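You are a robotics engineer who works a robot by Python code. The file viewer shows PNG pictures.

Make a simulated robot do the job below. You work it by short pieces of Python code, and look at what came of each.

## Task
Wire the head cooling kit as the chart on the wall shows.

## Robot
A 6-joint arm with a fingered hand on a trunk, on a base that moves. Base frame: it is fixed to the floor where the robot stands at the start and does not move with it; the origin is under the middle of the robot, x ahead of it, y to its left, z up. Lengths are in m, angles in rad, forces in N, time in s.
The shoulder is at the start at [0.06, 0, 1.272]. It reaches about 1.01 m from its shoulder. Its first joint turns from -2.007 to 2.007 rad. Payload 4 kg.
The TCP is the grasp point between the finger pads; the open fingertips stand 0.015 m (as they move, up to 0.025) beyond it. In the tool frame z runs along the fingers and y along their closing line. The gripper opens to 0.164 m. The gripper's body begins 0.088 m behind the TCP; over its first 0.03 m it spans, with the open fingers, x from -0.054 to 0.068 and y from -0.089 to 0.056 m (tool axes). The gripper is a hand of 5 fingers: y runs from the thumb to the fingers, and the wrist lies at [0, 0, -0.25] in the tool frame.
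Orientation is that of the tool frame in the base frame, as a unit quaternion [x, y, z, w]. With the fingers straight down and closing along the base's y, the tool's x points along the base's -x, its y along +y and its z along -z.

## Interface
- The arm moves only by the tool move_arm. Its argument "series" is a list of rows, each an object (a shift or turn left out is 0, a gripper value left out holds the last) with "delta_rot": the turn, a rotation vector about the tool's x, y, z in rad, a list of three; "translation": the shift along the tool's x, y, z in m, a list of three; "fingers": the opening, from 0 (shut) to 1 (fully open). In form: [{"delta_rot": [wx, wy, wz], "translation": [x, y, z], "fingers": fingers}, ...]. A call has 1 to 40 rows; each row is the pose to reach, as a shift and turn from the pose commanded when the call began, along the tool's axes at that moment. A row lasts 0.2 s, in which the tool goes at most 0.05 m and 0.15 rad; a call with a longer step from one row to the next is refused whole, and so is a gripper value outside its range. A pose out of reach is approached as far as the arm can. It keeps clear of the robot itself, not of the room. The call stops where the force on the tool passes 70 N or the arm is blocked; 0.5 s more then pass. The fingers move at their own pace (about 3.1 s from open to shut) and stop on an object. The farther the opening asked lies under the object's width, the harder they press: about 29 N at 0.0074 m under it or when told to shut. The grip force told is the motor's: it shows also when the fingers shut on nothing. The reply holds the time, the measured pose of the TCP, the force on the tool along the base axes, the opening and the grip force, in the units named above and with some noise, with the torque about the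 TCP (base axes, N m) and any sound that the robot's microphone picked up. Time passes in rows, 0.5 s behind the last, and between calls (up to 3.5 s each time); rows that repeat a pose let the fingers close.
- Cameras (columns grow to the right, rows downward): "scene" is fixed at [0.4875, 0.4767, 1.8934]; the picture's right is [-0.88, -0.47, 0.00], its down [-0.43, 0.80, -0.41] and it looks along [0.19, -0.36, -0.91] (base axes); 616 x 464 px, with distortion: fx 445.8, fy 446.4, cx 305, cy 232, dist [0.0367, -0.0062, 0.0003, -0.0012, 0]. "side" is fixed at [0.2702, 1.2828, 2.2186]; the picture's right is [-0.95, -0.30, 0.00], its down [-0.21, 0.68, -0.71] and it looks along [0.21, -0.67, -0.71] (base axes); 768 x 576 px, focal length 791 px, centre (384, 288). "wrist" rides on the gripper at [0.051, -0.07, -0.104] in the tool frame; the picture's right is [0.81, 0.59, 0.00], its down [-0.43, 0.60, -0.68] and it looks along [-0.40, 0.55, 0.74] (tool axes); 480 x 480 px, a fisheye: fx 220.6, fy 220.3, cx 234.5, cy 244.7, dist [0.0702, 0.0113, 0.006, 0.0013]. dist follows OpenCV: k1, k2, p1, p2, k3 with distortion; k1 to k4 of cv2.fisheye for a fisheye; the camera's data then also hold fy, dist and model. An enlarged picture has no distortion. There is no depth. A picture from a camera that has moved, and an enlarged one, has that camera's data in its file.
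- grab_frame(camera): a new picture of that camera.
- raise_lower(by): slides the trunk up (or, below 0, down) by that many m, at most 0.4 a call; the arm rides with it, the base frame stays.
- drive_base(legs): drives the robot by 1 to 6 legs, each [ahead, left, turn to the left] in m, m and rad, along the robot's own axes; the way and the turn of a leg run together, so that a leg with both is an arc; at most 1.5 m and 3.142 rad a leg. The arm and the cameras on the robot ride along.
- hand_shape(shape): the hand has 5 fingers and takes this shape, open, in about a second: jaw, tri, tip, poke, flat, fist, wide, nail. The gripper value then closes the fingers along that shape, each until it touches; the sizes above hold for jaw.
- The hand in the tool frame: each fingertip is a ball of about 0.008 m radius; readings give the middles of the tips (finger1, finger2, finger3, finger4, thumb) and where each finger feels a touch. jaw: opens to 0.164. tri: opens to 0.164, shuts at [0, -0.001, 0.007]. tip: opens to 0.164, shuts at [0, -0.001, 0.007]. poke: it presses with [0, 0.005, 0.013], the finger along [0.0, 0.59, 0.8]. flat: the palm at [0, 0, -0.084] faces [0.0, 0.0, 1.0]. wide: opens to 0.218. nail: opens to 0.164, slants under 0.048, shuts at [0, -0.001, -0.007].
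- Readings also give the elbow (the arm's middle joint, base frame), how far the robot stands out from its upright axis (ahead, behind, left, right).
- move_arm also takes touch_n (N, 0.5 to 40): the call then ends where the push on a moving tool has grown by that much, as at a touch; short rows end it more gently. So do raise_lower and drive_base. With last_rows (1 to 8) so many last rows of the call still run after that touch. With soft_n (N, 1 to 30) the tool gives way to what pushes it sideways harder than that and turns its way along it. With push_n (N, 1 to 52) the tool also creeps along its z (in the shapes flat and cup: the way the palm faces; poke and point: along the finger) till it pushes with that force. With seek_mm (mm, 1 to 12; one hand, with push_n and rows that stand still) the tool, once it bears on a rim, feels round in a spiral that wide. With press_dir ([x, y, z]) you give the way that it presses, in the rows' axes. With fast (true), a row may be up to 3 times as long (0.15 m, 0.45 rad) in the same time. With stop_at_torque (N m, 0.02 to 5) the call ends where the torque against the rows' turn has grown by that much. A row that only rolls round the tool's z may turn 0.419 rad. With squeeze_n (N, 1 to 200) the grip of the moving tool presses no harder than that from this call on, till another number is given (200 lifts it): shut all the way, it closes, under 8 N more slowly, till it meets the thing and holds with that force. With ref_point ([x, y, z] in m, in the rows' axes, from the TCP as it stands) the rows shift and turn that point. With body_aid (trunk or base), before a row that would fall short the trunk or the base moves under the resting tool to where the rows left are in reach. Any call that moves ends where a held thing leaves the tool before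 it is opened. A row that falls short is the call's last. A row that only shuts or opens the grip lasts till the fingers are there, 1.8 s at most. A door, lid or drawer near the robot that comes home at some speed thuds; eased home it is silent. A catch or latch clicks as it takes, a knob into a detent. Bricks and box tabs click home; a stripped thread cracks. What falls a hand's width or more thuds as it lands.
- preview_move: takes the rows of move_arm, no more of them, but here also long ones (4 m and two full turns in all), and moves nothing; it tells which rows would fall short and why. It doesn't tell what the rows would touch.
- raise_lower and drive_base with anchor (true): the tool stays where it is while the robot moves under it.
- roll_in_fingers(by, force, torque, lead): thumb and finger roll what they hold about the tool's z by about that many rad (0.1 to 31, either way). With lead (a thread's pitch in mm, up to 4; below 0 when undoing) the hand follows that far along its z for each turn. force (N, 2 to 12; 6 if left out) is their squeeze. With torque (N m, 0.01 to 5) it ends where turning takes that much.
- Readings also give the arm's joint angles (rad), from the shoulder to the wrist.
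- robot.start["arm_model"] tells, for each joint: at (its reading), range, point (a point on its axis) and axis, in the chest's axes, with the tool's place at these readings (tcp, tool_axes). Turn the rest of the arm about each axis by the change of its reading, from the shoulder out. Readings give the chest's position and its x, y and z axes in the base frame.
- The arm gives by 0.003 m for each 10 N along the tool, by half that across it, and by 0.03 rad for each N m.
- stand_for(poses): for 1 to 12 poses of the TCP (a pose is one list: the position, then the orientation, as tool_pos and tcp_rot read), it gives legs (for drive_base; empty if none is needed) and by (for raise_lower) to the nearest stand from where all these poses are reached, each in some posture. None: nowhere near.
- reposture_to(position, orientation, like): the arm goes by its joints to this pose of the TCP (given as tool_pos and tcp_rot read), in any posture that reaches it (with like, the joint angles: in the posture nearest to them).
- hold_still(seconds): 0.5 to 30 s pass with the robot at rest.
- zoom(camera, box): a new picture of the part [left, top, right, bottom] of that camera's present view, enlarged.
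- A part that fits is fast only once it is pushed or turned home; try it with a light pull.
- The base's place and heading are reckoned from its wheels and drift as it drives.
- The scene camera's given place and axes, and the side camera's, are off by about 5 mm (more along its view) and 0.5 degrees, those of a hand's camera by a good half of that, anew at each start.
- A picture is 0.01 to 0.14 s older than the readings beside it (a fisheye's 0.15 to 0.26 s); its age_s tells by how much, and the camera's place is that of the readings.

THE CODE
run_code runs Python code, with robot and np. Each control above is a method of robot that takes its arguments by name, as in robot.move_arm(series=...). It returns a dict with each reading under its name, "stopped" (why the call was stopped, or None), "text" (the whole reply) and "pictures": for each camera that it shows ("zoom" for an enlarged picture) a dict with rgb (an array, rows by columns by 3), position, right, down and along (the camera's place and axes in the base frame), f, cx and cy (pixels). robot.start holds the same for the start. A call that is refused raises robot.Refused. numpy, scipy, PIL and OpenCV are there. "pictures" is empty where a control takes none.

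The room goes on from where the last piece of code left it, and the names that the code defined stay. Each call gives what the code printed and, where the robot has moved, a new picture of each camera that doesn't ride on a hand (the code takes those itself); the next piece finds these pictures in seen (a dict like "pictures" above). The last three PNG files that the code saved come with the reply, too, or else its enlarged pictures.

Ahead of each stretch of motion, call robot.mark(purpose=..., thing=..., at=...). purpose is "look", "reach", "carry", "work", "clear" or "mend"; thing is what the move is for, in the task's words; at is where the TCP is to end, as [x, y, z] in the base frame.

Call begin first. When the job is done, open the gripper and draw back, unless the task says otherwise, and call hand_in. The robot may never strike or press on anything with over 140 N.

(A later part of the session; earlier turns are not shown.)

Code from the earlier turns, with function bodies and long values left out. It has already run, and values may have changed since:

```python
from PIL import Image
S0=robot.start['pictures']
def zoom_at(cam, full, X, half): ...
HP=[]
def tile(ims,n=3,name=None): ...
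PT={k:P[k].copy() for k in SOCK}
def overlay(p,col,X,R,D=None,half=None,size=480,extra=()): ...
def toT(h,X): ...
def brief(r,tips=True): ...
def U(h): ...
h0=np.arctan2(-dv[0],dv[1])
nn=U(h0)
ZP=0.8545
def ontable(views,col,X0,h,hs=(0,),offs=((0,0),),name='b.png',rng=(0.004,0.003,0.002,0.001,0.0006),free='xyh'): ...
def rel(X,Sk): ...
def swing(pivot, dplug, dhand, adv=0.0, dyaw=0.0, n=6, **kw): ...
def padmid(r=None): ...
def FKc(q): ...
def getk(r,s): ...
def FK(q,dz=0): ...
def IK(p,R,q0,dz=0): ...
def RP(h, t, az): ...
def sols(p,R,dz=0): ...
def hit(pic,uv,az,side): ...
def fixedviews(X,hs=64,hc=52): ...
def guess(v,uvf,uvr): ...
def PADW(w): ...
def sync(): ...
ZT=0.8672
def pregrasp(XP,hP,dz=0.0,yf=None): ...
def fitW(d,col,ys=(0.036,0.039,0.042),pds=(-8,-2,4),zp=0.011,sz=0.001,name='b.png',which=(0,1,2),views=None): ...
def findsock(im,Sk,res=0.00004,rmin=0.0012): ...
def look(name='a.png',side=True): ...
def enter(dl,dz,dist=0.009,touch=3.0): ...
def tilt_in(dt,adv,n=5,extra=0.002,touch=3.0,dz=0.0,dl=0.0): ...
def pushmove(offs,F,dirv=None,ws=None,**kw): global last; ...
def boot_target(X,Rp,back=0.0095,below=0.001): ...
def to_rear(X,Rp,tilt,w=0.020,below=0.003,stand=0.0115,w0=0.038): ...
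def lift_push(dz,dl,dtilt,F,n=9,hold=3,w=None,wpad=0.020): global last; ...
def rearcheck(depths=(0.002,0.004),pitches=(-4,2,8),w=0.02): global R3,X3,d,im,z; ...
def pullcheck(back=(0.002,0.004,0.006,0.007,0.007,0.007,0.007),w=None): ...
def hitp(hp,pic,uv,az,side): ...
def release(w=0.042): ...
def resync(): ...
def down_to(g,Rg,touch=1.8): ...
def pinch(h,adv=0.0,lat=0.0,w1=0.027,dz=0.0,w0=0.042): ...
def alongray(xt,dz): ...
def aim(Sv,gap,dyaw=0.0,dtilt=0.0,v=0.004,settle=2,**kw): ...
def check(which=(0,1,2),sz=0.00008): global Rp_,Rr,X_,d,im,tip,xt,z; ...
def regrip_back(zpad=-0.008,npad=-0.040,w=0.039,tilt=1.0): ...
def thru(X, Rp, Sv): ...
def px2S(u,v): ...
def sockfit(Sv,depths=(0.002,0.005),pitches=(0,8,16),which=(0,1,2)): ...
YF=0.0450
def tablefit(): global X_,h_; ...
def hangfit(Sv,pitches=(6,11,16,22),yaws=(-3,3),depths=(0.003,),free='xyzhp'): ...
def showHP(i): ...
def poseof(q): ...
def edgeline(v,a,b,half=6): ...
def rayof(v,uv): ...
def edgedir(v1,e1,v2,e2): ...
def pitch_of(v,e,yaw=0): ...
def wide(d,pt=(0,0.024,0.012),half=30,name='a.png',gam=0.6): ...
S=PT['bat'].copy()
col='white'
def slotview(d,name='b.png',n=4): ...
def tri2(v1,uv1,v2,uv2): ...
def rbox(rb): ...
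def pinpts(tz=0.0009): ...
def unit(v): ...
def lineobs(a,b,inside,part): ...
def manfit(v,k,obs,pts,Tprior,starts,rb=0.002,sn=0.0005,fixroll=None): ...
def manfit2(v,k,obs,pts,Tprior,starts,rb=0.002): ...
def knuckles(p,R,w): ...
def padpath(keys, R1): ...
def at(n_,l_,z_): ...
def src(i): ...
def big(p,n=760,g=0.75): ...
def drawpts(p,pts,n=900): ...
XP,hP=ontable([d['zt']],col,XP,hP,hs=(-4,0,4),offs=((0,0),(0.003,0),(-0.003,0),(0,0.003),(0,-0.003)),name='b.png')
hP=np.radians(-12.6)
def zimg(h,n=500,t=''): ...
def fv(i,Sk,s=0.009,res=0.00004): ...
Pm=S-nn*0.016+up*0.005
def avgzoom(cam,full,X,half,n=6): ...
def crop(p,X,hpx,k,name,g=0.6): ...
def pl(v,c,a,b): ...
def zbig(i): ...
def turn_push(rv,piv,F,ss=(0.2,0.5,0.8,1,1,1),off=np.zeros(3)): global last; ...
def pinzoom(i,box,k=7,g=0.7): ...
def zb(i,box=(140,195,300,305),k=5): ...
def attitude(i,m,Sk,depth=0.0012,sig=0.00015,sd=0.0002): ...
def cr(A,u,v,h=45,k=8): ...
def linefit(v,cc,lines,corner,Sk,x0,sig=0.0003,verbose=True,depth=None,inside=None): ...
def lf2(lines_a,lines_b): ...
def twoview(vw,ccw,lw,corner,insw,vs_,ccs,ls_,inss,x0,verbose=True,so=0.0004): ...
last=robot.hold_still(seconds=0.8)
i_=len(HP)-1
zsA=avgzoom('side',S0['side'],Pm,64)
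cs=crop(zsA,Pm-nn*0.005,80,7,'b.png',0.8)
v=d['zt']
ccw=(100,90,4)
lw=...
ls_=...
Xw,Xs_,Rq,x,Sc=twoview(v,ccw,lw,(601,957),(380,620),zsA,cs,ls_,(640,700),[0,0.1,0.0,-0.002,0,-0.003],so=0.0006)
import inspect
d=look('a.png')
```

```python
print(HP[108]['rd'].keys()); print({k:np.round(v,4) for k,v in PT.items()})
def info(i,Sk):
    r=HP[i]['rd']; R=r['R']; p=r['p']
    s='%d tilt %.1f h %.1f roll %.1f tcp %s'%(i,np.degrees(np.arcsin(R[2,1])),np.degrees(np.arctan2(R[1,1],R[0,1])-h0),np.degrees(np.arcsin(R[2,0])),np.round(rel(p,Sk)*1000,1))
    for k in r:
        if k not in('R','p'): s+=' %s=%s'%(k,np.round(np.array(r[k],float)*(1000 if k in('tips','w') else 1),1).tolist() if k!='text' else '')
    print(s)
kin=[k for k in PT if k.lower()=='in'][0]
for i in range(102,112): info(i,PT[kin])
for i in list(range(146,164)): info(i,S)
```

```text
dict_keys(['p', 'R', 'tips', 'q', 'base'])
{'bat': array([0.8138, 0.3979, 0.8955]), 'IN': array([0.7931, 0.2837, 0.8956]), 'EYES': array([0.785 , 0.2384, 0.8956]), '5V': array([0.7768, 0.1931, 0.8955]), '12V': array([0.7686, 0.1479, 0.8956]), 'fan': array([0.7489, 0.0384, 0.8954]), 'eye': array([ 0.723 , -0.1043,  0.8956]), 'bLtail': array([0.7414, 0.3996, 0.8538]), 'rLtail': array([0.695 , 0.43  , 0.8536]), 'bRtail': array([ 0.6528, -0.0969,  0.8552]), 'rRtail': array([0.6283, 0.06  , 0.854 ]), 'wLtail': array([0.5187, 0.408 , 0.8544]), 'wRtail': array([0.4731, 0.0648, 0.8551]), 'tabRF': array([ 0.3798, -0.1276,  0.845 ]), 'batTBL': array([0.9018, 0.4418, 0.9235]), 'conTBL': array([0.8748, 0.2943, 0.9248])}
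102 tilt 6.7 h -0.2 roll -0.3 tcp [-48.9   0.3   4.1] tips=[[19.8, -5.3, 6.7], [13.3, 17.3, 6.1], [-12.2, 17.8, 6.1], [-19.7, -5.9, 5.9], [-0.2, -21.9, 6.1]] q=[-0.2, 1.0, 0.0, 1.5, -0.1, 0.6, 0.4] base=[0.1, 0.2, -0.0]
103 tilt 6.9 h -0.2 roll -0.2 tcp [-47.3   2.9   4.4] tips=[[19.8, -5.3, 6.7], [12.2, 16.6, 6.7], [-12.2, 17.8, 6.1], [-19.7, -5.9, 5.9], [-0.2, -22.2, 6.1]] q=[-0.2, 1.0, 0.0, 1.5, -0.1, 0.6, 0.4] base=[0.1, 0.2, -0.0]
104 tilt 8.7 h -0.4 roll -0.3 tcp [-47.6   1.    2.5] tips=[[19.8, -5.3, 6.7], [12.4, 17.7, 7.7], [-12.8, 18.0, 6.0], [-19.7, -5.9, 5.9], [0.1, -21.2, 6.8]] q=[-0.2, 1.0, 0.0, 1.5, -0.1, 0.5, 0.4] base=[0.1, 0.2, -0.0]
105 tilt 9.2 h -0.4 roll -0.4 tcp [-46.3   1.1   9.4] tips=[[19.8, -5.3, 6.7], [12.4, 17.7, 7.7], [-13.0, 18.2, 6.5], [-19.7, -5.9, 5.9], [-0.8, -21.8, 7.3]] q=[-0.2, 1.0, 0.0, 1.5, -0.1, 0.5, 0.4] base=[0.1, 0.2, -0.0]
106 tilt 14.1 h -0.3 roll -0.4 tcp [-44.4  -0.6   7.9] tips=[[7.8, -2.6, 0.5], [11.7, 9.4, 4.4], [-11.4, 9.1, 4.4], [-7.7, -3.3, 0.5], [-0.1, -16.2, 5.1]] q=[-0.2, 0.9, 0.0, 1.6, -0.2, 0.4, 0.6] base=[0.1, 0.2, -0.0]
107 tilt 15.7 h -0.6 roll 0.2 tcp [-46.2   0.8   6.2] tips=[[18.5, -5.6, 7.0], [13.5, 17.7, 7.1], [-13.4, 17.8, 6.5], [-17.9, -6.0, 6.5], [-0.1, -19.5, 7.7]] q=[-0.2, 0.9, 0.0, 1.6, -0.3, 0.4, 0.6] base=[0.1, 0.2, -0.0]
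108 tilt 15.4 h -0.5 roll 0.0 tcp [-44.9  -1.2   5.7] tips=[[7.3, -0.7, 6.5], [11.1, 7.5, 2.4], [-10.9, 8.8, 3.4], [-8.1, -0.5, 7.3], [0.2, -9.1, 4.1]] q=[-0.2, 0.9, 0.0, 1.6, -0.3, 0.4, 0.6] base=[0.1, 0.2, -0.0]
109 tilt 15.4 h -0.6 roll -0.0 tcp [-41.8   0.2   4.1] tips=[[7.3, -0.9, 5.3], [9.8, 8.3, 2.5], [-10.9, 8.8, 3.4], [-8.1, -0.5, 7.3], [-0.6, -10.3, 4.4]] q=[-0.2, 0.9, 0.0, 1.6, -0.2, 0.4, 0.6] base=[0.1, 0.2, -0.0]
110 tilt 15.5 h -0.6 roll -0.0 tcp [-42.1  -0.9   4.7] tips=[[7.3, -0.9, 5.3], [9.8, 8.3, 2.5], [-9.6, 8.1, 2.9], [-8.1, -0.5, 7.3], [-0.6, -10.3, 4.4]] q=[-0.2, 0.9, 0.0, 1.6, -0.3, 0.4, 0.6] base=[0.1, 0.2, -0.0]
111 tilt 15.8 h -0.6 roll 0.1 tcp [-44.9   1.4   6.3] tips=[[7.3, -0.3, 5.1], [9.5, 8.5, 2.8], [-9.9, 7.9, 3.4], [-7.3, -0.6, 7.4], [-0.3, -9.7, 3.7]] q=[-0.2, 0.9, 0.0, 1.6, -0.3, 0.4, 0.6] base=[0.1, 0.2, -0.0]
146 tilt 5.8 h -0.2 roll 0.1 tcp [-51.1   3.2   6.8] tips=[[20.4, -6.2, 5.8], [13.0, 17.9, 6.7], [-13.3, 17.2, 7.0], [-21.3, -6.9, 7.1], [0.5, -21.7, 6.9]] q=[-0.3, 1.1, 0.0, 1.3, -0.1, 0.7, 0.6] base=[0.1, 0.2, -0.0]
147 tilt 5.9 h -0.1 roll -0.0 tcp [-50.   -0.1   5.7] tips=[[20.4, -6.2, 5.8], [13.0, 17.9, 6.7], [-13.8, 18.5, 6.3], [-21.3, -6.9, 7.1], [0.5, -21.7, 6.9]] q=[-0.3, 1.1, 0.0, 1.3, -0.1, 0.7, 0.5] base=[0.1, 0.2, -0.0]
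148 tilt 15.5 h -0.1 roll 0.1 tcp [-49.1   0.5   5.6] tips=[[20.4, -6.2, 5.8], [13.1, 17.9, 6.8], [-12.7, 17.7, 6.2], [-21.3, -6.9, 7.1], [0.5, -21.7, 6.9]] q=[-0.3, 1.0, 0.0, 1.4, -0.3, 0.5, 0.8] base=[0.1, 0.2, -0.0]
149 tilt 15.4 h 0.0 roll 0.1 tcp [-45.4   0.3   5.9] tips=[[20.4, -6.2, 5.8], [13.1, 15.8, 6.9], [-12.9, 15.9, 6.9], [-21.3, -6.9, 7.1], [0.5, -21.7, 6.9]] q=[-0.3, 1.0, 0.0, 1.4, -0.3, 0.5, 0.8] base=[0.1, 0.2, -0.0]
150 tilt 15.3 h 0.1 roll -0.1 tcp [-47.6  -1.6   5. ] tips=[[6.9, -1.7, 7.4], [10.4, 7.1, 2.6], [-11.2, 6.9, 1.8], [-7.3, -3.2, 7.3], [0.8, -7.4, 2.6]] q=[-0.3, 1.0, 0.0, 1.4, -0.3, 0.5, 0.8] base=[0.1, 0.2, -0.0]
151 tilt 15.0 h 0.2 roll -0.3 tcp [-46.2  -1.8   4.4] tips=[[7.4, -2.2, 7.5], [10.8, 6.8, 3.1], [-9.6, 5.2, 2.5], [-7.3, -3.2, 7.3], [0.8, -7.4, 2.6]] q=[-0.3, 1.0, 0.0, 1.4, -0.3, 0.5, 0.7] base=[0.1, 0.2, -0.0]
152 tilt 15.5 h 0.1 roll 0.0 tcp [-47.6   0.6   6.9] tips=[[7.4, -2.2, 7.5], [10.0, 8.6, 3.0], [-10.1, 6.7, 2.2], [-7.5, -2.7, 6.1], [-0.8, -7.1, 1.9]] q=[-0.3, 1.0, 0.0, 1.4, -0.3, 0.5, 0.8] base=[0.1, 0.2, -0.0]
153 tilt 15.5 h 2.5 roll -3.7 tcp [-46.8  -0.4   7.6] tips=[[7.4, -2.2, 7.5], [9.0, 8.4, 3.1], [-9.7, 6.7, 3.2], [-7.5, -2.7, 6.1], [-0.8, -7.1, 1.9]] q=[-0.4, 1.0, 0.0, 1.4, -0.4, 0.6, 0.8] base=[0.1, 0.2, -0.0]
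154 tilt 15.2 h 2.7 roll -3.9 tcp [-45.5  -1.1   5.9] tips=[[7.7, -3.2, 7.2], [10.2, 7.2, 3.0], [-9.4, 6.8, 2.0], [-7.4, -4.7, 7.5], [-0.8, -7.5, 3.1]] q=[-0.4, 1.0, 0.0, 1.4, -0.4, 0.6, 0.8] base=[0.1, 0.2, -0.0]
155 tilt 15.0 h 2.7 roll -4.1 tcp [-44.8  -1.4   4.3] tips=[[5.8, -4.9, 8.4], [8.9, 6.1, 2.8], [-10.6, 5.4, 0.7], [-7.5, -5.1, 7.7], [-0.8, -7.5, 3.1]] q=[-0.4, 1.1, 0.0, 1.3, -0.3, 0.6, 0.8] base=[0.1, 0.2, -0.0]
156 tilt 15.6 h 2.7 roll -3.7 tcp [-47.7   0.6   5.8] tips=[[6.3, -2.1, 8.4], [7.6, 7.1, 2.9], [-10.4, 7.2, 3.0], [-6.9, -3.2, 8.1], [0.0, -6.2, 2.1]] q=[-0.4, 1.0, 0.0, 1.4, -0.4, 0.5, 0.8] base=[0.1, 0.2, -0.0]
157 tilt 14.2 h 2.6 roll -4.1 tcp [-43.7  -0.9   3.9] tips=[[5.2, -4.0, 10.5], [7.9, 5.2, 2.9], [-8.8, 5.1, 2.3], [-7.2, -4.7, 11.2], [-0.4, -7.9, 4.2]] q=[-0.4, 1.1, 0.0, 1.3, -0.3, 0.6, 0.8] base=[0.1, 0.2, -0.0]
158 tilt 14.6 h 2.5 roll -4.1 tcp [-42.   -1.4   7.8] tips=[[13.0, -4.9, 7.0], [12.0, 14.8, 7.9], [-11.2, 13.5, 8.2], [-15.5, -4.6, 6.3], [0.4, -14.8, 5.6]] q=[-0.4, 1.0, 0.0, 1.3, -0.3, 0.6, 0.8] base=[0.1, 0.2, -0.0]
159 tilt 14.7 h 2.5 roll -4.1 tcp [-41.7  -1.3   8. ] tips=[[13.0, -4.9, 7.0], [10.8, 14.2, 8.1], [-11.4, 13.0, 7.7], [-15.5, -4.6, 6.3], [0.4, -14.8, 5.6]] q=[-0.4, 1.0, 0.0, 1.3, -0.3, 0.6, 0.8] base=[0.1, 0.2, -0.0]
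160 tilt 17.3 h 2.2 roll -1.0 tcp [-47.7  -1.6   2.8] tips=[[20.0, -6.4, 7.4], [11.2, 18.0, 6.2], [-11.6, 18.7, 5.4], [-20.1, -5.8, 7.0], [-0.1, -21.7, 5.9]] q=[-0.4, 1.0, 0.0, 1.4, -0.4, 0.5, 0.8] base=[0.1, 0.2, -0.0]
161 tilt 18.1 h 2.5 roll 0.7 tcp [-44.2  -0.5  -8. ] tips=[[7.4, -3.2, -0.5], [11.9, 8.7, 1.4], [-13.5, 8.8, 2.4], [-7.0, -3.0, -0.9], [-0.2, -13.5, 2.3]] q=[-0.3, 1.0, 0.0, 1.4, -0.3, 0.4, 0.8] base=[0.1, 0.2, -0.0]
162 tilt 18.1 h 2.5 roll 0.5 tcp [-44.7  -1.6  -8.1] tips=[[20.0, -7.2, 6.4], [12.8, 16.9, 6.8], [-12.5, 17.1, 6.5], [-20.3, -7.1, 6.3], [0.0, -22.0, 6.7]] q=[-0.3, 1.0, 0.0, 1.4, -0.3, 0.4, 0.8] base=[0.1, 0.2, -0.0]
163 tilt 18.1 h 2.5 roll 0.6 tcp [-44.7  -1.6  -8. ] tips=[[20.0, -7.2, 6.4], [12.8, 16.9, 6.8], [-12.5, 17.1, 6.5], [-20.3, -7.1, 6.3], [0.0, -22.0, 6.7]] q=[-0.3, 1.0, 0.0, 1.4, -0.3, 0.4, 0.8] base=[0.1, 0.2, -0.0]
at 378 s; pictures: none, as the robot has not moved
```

```python
tile([zimg(HP[i],t=str(i)) for i in (105,106,107,108,109,111)],3,'a.png');
tile([zimg(HP[i],t=str(i)) for i in (148,150,155,157,160,161)],3,'b.png');
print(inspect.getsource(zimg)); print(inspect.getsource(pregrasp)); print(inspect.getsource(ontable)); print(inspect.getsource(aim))
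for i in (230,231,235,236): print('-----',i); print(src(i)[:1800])
```

```text
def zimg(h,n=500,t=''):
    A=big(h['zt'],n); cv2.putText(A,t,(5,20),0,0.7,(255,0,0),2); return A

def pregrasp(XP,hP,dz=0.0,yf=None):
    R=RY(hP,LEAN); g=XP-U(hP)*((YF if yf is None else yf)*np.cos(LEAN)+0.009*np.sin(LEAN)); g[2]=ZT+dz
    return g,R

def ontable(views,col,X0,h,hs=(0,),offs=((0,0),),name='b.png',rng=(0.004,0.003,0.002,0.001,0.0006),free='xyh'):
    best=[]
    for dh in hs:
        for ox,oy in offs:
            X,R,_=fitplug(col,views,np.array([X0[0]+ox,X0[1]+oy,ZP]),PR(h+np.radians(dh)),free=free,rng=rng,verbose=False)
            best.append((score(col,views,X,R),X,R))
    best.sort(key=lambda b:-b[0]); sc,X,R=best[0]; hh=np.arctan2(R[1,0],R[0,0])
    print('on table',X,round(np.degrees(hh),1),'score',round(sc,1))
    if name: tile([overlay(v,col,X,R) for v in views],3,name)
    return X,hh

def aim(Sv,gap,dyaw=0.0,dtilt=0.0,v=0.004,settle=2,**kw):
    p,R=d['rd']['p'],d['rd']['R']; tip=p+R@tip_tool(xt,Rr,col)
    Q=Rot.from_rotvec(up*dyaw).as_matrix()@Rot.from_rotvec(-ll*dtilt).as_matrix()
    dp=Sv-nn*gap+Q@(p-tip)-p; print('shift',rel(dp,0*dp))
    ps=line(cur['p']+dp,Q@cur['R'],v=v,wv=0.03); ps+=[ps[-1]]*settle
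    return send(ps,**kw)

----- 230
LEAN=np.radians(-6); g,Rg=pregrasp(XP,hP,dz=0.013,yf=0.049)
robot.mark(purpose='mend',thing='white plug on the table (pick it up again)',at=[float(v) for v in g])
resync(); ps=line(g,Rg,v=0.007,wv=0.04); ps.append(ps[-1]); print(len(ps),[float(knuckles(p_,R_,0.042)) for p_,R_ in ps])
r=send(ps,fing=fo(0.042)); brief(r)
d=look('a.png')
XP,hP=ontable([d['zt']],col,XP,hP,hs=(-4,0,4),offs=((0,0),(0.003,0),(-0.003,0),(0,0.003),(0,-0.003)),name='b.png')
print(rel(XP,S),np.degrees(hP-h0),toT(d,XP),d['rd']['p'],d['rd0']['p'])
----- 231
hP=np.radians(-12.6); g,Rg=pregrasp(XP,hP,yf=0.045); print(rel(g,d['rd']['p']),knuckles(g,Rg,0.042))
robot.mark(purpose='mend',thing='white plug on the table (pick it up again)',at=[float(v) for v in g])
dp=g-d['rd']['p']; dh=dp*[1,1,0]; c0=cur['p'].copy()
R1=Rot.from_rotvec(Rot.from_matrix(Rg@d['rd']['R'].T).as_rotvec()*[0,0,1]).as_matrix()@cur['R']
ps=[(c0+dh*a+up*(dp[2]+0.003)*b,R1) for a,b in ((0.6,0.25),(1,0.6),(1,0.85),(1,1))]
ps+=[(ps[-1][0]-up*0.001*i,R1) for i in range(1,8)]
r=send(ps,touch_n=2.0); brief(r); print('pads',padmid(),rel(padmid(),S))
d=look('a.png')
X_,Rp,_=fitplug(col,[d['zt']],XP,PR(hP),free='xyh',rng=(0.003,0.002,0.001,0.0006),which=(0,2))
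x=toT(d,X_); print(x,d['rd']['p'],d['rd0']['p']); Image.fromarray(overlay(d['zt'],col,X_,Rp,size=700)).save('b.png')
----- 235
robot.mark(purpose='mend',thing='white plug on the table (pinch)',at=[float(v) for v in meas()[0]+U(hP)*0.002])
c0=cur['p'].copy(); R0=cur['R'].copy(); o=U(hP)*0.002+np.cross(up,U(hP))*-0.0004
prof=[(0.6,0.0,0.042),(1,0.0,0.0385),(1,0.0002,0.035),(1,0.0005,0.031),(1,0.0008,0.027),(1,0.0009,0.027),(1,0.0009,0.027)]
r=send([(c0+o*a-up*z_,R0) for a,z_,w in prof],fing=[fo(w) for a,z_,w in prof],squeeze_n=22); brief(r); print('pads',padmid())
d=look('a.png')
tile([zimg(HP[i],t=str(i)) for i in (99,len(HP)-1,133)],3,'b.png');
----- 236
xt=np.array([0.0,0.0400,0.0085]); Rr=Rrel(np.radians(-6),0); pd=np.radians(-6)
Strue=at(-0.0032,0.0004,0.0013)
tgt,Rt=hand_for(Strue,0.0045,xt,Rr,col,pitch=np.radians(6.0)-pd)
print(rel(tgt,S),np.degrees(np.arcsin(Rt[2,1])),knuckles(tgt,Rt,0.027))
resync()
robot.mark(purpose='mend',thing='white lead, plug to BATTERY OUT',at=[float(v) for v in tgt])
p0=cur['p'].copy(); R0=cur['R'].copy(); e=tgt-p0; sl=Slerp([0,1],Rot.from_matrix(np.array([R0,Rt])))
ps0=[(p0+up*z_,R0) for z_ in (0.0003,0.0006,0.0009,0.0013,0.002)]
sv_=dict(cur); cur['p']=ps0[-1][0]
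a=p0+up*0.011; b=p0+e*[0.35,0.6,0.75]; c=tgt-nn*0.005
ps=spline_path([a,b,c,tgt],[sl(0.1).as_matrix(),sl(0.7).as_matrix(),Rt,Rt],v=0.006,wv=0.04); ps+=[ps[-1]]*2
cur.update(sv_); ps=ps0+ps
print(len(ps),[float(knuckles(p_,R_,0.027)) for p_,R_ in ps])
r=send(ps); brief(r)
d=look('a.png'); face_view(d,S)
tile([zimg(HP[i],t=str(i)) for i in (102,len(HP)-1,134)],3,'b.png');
at 378 s; pictures: a.png, b.png
```

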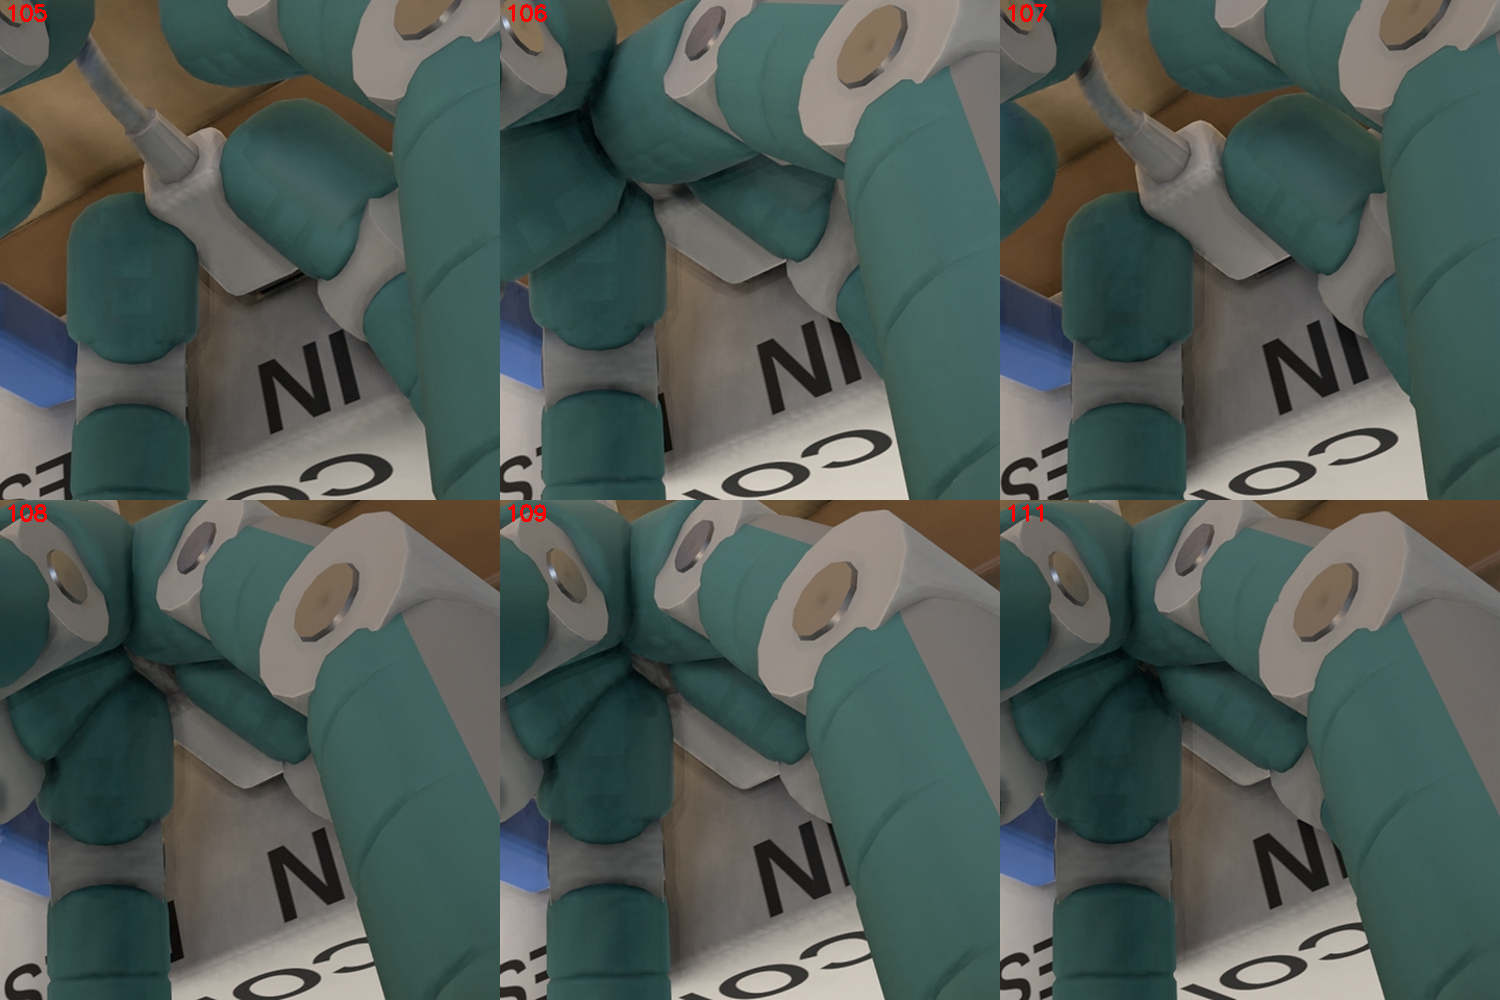

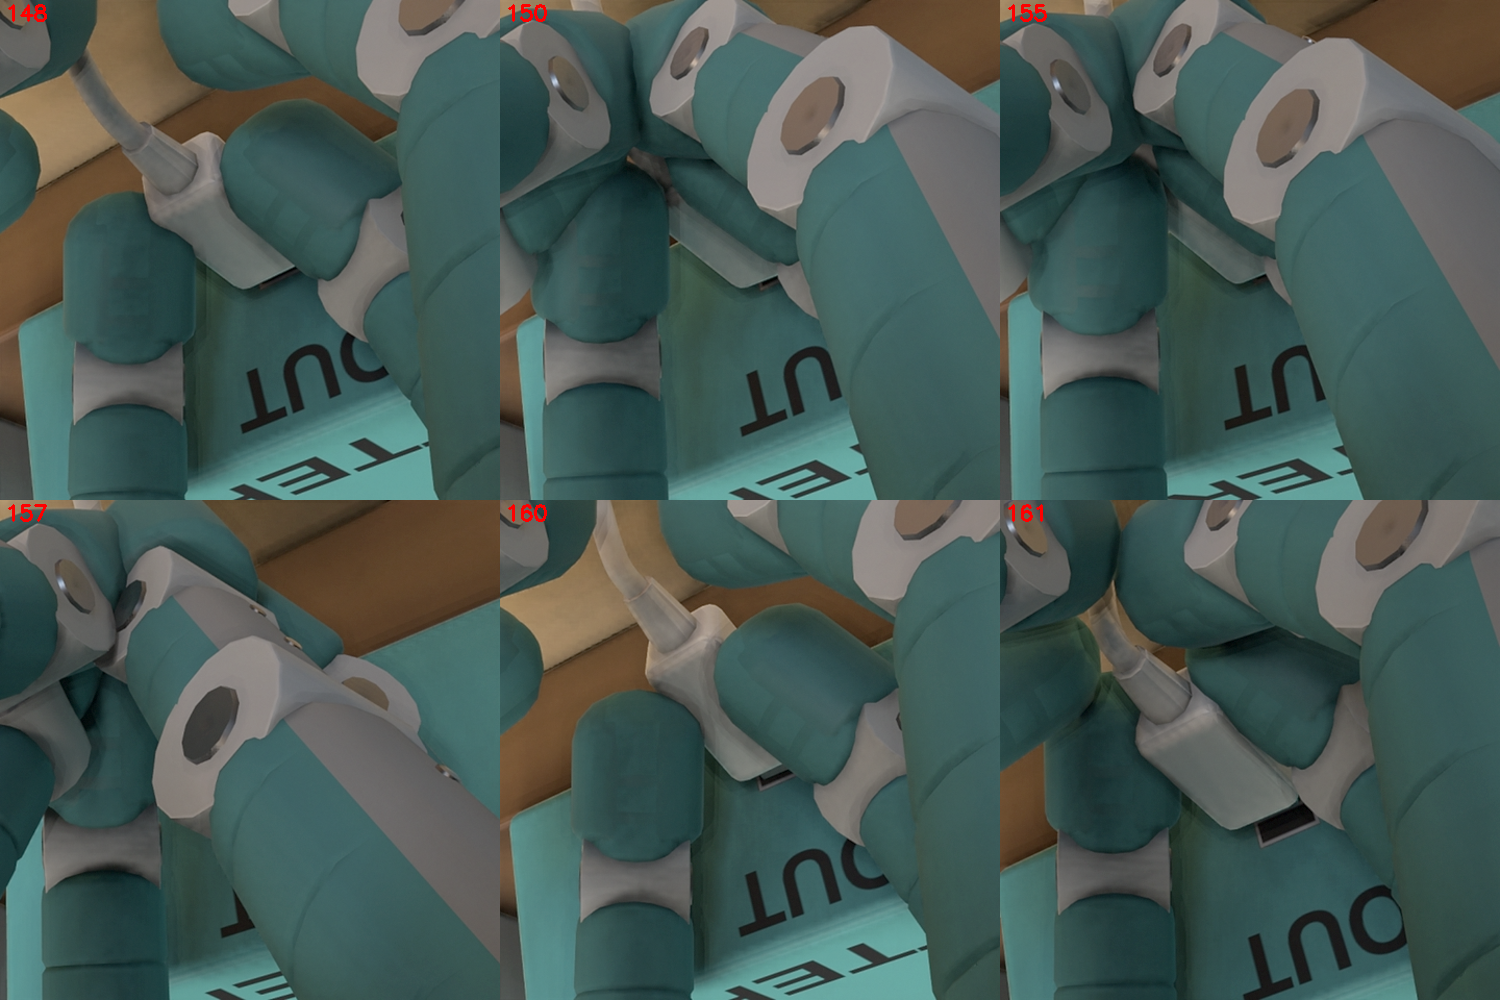

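```python
for i,h in enumerate(HP[:100]):
    t=np.array(h['rd'].get('tips',[[0,0,0]]*5))*1000
    if t.shape==(5,3) and abs(t[0,0])<17 and abs(t[0,0])>0:
        R=h['rd']['R']; print(i,'tilt %.0f'%np.degrees(np.arcsin(R[2,1])),np.round(t,1).tolist())
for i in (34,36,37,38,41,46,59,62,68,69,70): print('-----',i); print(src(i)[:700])
```

```text
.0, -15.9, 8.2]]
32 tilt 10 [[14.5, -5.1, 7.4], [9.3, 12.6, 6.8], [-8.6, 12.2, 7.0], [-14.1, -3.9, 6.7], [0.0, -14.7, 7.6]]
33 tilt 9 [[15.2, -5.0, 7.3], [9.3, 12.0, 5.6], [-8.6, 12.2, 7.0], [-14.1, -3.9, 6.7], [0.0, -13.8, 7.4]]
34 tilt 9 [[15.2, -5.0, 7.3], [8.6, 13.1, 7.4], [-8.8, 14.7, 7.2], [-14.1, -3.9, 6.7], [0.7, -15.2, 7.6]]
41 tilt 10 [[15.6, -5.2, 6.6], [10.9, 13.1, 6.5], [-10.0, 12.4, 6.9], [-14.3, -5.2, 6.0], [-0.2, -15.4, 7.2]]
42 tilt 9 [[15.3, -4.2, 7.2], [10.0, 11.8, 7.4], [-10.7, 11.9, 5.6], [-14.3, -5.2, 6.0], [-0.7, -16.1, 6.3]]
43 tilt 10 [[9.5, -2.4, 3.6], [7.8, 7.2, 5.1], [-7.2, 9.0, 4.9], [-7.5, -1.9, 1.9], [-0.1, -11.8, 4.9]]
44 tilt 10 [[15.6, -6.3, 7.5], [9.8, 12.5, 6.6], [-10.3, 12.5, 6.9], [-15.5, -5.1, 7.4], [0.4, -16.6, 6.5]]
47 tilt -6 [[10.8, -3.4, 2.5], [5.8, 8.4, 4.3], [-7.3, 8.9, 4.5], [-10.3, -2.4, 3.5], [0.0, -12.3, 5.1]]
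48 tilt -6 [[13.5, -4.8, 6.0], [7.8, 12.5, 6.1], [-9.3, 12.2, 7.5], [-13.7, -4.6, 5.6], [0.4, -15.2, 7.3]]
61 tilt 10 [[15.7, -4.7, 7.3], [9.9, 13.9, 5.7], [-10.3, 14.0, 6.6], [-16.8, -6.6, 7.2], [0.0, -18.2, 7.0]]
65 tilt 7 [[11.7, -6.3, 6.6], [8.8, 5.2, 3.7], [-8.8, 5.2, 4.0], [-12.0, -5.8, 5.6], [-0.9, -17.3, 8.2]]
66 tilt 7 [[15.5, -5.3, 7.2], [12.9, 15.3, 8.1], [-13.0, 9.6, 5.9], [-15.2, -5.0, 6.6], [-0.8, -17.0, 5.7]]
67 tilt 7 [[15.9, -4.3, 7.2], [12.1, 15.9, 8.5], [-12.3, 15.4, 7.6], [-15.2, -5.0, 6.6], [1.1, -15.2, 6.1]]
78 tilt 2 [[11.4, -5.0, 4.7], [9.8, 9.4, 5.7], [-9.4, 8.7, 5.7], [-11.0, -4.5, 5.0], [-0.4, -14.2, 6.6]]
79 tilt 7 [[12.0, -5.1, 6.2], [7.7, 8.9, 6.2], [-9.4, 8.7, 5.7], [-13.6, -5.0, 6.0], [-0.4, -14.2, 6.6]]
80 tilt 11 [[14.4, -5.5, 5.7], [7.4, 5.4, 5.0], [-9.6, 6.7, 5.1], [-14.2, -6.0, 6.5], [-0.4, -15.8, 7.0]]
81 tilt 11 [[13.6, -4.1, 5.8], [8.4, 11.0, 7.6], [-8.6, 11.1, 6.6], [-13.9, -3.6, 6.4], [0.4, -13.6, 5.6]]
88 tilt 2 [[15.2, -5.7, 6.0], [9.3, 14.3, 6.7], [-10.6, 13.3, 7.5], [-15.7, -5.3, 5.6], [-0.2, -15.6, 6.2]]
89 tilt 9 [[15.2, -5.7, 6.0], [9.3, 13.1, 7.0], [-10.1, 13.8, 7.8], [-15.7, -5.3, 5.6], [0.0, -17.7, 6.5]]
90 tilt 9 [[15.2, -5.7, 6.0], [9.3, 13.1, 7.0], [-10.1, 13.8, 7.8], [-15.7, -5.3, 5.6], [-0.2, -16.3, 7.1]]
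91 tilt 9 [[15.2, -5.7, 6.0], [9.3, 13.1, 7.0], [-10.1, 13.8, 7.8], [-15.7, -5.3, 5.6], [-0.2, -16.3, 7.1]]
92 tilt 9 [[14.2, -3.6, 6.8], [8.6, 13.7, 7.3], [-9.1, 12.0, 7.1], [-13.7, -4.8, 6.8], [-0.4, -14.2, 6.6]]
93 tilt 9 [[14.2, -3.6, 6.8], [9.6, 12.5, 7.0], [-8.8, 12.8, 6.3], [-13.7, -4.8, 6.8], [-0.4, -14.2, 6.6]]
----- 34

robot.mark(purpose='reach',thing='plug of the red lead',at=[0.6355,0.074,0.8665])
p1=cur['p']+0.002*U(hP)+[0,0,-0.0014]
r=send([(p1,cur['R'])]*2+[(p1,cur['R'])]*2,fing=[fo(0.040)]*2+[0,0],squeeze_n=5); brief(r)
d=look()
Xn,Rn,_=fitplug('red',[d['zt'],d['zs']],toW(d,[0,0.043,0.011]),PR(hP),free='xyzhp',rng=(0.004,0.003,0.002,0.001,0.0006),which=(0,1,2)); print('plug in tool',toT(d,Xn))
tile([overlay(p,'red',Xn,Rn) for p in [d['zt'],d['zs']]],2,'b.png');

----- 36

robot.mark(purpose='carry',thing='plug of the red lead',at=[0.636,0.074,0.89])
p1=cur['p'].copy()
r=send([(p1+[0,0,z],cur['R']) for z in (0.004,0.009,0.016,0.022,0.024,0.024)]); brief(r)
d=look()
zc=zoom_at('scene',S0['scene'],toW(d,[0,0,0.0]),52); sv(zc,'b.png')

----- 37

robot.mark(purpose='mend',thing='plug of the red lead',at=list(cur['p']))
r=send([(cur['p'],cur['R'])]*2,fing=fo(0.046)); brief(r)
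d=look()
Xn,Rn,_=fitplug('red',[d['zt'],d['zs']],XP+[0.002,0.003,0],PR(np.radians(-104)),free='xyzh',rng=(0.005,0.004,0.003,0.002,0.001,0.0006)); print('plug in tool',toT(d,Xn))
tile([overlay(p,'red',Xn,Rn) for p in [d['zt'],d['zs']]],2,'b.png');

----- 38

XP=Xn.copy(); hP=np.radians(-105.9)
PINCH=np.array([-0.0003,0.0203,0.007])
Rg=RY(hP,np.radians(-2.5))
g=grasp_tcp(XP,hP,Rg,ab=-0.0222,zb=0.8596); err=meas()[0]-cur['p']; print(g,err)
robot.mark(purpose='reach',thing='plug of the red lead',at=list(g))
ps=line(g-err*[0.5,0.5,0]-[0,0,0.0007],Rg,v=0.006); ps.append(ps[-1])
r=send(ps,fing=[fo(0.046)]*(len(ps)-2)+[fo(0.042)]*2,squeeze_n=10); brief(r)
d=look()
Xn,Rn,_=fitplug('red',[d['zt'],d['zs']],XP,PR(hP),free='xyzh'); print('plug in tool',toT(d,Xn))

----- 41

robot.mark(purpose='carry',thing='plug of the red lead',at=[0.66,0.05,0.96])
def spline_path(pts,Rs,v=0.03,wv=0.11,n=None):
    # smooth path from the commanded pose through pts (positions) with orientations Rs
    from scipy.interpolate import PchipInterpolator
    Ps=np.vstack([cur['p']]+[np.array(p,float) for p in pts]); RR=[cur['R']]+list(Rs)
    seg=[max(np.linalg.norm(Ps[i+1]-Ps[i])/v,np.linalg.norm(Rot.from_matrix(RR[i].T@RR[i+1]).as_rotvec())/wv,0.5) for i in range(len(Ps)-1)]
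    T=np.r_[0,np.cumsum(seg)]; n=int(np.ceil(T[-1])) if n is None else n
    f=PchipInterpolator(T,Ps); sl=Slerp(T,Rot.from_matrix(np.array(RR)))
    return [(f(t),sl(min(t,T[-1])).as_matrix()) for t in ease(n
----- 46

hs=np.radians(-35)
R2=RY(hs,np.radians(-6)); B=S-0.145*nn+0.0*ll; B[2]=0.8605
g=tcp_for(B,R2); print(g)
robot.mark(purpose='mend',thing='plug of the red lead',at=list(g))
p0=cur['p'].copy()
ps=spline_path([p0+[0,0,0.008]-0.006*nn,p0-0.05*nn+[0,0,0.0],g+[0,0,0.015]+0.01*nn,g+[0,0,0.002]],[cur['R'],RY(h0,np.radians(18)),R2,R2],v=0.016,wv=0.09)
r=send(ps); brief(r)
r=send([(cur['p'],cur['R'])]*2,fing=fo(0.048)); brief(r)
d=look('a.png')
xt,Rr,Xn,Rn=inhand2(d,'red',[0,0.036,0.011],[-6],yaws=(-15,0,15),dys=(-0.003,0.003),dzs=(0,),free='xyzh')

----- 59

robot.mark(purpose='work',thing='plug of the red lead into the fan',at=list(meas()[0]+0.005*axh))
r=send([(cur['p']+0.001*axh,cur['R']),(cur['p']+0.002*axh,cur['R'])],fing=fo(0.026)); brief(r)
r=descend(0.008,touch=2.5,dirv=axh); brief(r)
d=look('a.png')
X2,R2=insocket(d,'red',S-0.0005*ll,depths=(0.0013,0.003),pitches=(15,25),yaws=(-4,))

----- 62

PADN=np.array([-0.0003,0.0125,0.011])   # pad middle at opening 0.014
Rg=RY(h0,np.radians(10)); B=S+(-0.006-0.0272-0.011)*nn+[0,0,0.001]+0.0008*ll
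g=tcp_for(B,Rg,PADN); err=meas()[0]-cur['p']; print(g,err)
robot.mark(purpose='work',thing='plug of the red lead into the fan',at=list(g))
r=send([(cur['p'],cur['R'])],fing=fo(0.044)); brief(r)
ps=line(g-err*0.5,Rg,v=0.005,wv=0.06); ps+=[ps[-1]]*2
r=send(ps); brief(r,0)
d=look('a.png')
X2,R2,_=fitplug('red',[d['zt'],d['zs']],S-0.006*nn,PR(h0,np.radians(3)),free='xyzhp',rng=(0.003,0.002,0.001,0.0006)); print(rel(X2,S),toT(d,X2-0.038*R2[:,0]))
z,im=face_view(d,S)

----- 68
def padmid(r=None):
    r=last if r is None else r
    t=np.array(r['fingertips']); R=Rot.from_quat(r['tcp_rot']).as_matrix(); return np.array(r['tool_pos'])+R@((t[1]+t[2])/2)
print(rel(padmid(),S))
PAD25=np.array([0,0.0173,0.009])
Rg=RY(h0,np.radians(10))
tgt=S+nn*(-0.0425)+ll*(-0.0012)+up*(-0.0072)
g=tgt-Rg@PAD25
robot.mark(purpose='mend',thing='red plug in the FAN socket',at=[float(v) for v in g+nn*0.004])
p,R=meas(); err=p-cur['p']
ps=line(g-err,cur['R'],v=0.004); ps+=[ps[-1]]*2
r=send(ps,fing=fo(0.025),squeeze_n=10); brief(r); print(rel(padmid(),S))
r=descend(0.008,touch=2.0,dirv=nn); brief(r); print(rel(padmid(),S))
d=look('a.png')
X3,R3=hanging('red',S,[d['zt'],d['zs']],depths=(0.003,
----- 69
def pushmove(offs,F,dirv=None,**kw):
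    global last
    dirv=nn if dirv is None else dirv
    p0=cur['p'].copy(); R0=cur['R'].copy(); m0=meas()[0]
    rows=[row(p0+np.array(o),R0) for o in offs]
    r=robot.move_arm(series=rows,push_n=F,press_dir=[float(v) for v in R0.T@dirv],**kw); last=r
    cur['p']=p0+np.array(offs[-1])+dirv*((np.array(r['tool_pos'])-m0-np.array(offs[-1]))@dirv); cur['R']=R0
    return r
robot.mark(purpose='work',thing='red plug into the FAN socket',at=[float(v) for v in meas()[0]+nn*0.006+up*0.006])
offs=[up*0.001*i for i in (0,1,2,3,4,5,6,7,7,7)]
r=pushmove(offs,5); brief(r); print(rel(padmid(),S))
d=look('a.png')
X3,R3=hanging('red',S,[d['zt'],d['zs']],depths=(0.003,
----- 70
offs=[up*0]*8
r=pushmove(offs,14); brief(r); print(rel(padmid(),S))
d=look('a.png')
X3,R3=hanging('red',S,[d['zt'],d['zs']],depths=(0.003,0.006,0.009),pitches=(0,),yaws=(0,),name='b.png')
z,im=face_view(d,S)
at 378 s; pictures: none, as the robot has not moved
```

```python
for i,h in enumerate(HP[:32]):
    t=np.array(h['rd'].get('tips',[[0,0,0]]*5))*1000
    if t.shape==(5,3):
        R=h['rd']['R']; print(i,'tilt %.0f'%np.degrees(np.arcsin(R[2,1])),np.round(t,1).tolist(), 'zt' in h)
ids=[i for i,h in enumerate(HP[:32]) if 'zt' in h and abs(np.array(h['rd']['tips'])[0,0])<0.014][:6]; print(ids)
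tile([zimg(HP[i],t=str(i)) for i in ids],3,'a.png');
```

```text
0 tilt -0 [[114.3, -37.1, -11.5], [53.3, 73.1, 7.5], [-53.3, 73.2, 6.3], [-113.0, -36.9, -12.2], [0.7, -89.8, 6.6]] False
1 tilt -0 [[111.3, -35.6, -8.7], [15.1, 21.8, -7.5], [-16.0, 22.3, -8.0], [-111.0, -36.2, -9.0], [-0.6, -28.5, -6.3]] False
2 tilt -0 [[87.2, -27.9, 6.2], [52.4, 72.6, 7.2], [-51.7, 71.8, 6.4], [-87.4, -28.2, 6.3], [-0.6, -88.5, 7.1]] False
3 tilt -0 [[29.8, -10.2, 5.3], [18.5, 25.9, 5.4], [-19.5, 25.4, 5.9], [-31.5, -10.6, 6.1], [0.5, -31.2, 5.7]] False
4 tilt -0 [[29.8, -10.2, 5.3], [18.5, 25.9, 5.4], [-19.5, 25.4, 5.9], [-31.5, -10.6, 6.1], [0.5, -31.2, 5.7]] False
5 tilt -0 [[29.8, -10.2, 5.3], [18.5, 25.9, 5.4], [-18.8, 26.3, 6.2], [-31.5, -10.6, 6.1], [0.5, -31.2, 5.7]] False
6 tilt 0 [[23.2, -8.2, 6.1], [14.1, 20.2, 7.2], [-15.4, 20.1, 6.8], [-21.6, -6.6, 5.7], [-0.6, -24.5, 7.2]] True
7 tilt 0 [[8.8, -1.7, 1.1], [12.9, 9.8, 2.3], [-11.9, 7.9, 2.9], [-5.8, -2.0, -1.4], [0.2, -11.7, 2.2]] True
8 tilt 0 [[27.7, -8.6, 7.3], [18.1, 23.9, 5.8], [-17.9, 25.1, 6.3], [-28.8, -9.4, 7.0], [-0.1, -29.8, 5.3]] True
9 tilt -3 [[25.0, -8.0, 5.6], [15.1, 20.5, 5.7], [-14.6, 20.9, 6.5], [-25.1, -7.9, 5.5], [0.2, -27.0, 6.0]] True
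10 tilt -3 [[7.1, -5.4, 10.7], [6.7, 5.4, 11.5], [-6.6, 6.9, 11.0], [-4.9, -4.6, 10.0], [0.7, -29.7, 6.8]] True
11 tilt -3 [[6.2, -3.6, 10.0], [4.3, 7.0, 11.0], [-4.8, 6.9, 11.2], [-6.4, -3.4, 10.6], [0.0, -15.9, 8.2]] True
12 tilt -3 [[28.9, -8.4, 6.8], [18.2, 24.9, 6.7], [-18.1, 25.0, 7.1], [-29.1, -10.4, 7.1], [0.8, -31.2, 6.1]] True
13 tilt -3 [[26.5, -9.0, 7.1], [17.0, 23.1, 5.4], [-17.3, 23.3, 6.4], [-27.2, -8.8, 7.3], [0.2, -28.2, 5.6]] True
14 tilt -3 [[25.4, -7.9, 6.6], [16.7, 22.2, 6.5], [-15.9, 22.0, 6.8], [-25.3, -7.8, 7.3], [0.7, -25.8, 5.2]] True
15 tilt -3 [[19.1, -6.2, 6.0], [13.9, 18.5, 8.1], [-13.6, 18.8, 7.8], [-19.2, -6.3, 6.2], [0.1, -21.7, 6.5]] True
16 tilt 8 [[19.9, -6.4, 7.0], [12.8, 18.2, 7.0], [-13.5, 18.4, 6.4], [-20.4, -6.8, 7.3], [0.1, -21.7, 6.5]] True
17 tilt 12 [[19.9, -6.4, 7.0], [13.2, 17.0, 7.5], [-12.5, 16.9, 6.9], [-20.4, -6.8, 7.3], [0.1, -21.7, 6.5]] True
18 tilt 28 [[19.9, -6.4, 7.0], [12.6, 18.5, 6.1], [-11.9, 18.0, 6.5], [-20.4, -6.8, 7.3], [0.5, -20.5, 6.9]] True
19 tilt 28 [[22.8, -6.5, 6.8], [13.2, 20.8, 7.6], [-14.1, 21.5, 6.5], [-23.6, -8.0, 7.1], [-0.6, -23.9, 7.1]] True
20 tilt -6 [[30.1, -9.6, 6.8], [18.8, 25.9, 5.8], [-19.6, 26.0, 7.1], [-29.8, -10.2, 7.6], [0.6, -32.1, 6.4]] True
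21 tilt 0 [[29.0, -8.7, 6.0], [17.3, 23.9, 7.8], [-16.8, 24.0, 6.1], [-27.3, -9.0, 6.8], [-0.3, -30.1, 7.7]] True
22 tilt 0 [[21.4, -6.8, 6.6], [14.0, 18.3, 6.3], [-13.9, 17.7, 7.1], [-21.1, -7.1, 5.8], [-0.2, -22.4, 6.2]] True
23 tilt 1 [[21.4, -6.8, 6.6], [12.1, 17.8, 6.0], [-13.5, 16.8, 7.6], [-21.1, -7.1, 5.8], [-0.2, -22.4, 6.2]] True
24 tilt 0 [[21.4, -6.8, 6.6], [12.3, 18.4, 7.1], [-13.0, 17.0, 7.4], [-21.1, -7.1, 5.8], [-0.2, -22.4, 6.2]] True
25 tilt -0 [[21.4, -6.8, 6.6], [12.6, 16.9, 6.1], [-13.1, 17.4, 5.5], [-21.1, -7.1, 5.8], [-0.2, -22.4, 6.2]] True
26 tilt -7 [[30.0, -10.1, 5.9], [18.1, 24.6, 6.6], [-18.1, 25.0, 6.5], [-30.3, -10.1, 6.2], [0.1, -30.9, 7.2]] True
27 tilt 15 [[30.0, -10.1, 5.9], [18.1, 24.6, 6.6], [-18.1, 25.0, 6.5], [-29.1, -10.3, 6.6], [0.4, -31.2, 6.2]] True
28 tilt 15 [[19.5, -6.2, 5.8], [12.4, 17.9, 6.8], [-13.3, 15.6, 6.0], [-19.6, -7.7, 5.3], [0.6, -20.4, 6.7]] True
29 tilt -2 [[19.5, -6.2, 5.8], [12.5, 16.9, 6.7], [-12.7, 15.6, 6.4], [-19.6, -7.7, 5.3], [0.6, -20.4, 6.7]] True
30 tilt -2 [[19.5, -6.2, 5.8], [13.5, 15.9, 6.4], [-14.1, 19.2, 7.2], [-19.6, -7.7, 5.3], [0.6, -20.4, 6.7]] True
31 tilt 10 [[28.7, -9.2, 5.9], [18.6, 25.2, 6.5], [-18.5, 24.6, 6.8], [-29.3, -8.8, 6.3], [-0.5, -30.1, 8.0]] True
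[7, 10, 11]
at 378 s; pictures: a.png
```

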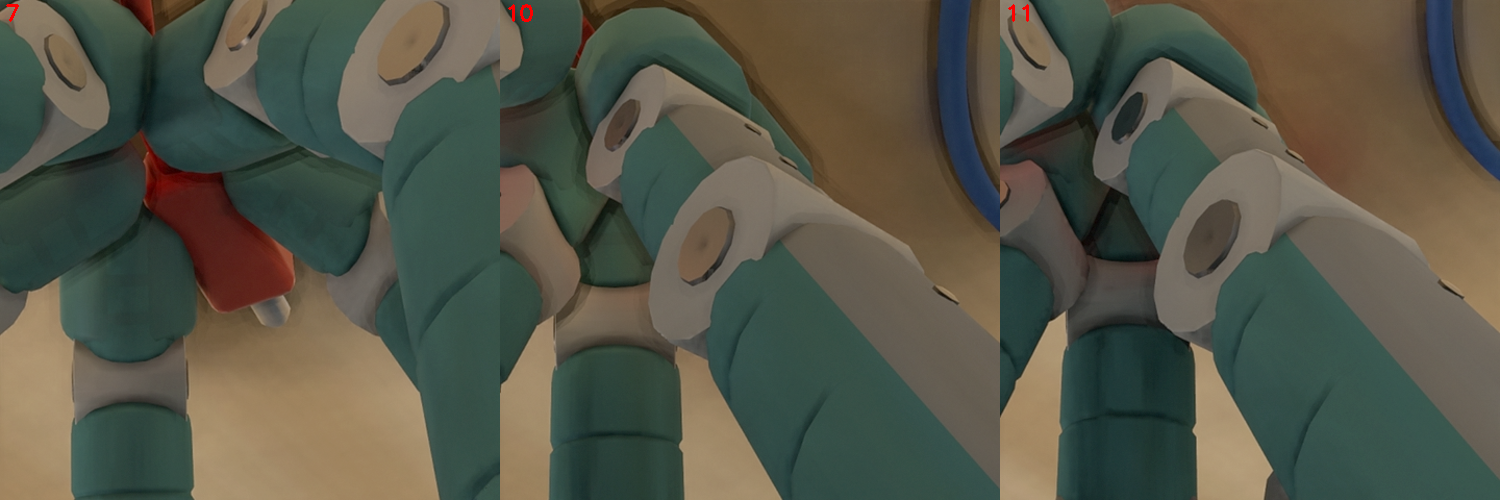

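```python
print('XP',rel(XP,S),np.degrees(hP-h0),'ZT',ZT,'ZP',ZP,'YF',YF)
for i in range(139,147): info(i,S)
z1=zoom_at('side',S0['side'],at(-0.09,-0.02,-0.04),190); z2=zoom_at('scene',S0['scene'],at(-0.09,-0.02,-0.04),130)
tile([big(z1,900),big(z2,900)],2,'a.png');
tile([zimg(HP[i],t=str(i)) for i in (141,142,143,144,145,146)],3,'b.png');
```

```text
XP [-0.0208  0.015  -0.041 ] -2.3449237786741044 ZT 0.8672 ZP 0.8545 YF 0.045
139 tilt 2.1 h -0.2 roll -0.0 tcp [-65.4  -0.3   5.2] tips=[[26.3, -9.3, 6.7], [16.5, 25.5, 6.9], [-16.8, 25.8, 6.4], [-27.3, -9.5, 6.1], [0.4, -28.7, 6.7]] q=[-0.3, 1.1, 0.0, 1.3, -0.0, 0.8, 0.5] base=[0.1, 0.2, -0.0]
140 tilt 2.1 h -0.2 roll -0.0 tcp [-65.4  -0.3   5.2] tips=[[26.3, -9.3, 6.7], [16.5, 25.5, 6.9], [-16.8, 25.8, 6.4], [-27.3, -9.5, 6.1], [0.4, -28.7, 6.7]] q=[-0.3, 1.1, 0.0, 1.3, -0.0, 0.8, 0.5] base=[0.1, 0.2, -0.0]
141 tilt 2.1 h -0.2 roll -0.1 tcp [-65.3  -0.4   4.9] tips=[[26.3, -9.3, 6.7], [16.6, 22.9, 7.5], [-17.6, 23.0, 6.3], [-27.3, -9.5, 6.1], [0.4, -28.7, 6.7]] q=[-0.3, 1.1, 0.0, 1.3, -0.0, 0.8, 0.5] base=[0.1, 0.2, -0.0]
142 tilt -6.4 h -1.6 roll 0.1 tcp [-66.2  16.  -17.5] tips=[[26.3, -9.3, 6.7], [16.6, 22.9, 7.5], [-17.6, 23.0, 6.3], [-27.3, -9.5, 6.1], [0.4, -28.7, 6.7]] q=[-0.3, 1.2, 0.0, 1.0, 0.1, 1.0, 0.5] base=[0.1, 0.2, -0.0]
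143 tilt -6.2 h -2.2 roll -0.1 tcp [-64.1  17.9 -26.4] tips=[[26.3, -9.3, 6.7], [16.5, 22.6, 6.0], [-17.6, 23.0, 6.3], [-27.3, -9.5, 6.1], [0.4, -28.7, 6.7]] q=[-0.3, 1.3, 0.0, 1.0, 0.1, 1.0, 0.5] base=[0.1, 0.2, -0.0]
144 tilt -6.1 h -2.1 roll 0.1 tcp [-62.5  20.3 -26.5] tips=[[20.4, -6.2, 5.8], [14.5, 17.1, 6.6], [-14.2, 18.7, 6.8], [-21.3, -6.9, 7.1], [-0.1, -25.9, 9.3]] q=[-0.3, 1.3, 0.0, 1.0, 0.1, 1.0, 0.5] base=[0.1, 0.2, -0.0]
145 tilt 5.9 h -0.1 roll 0.1 tcp [-54.8  -0.2   2.5] tips=[[20.4, -6.2, 5.8], [12.6, 16.8, 5.5], [-13.3, 17.2, 7.0], [-21.3, -6.9, 7.1], [0.5, -21.7, 6.9]] q=[-0.3, 1.1, 0.0, 1.3, -0.1, 0.7, 0.6] base=[0.1, 0.2, -0.0]
146 tilt 5.8 h -0.2 roll 0.1 tcp [-51.1   3.2   6.8] tips=[[20.4, -6.2, 5.8], [13.0, 17.9, 6.7], [-13.3, 17.2, 7.0], [-21.3, -6.9, 7.1], [0.5, -21.7, 6.9]] q=[-0.3, 1.1, 0.0, 1.3, -0.1, 0.7, 0.6] base=[0.1, 0.2, -0.0]
at 378 s; pictures: a.png, b.png
```

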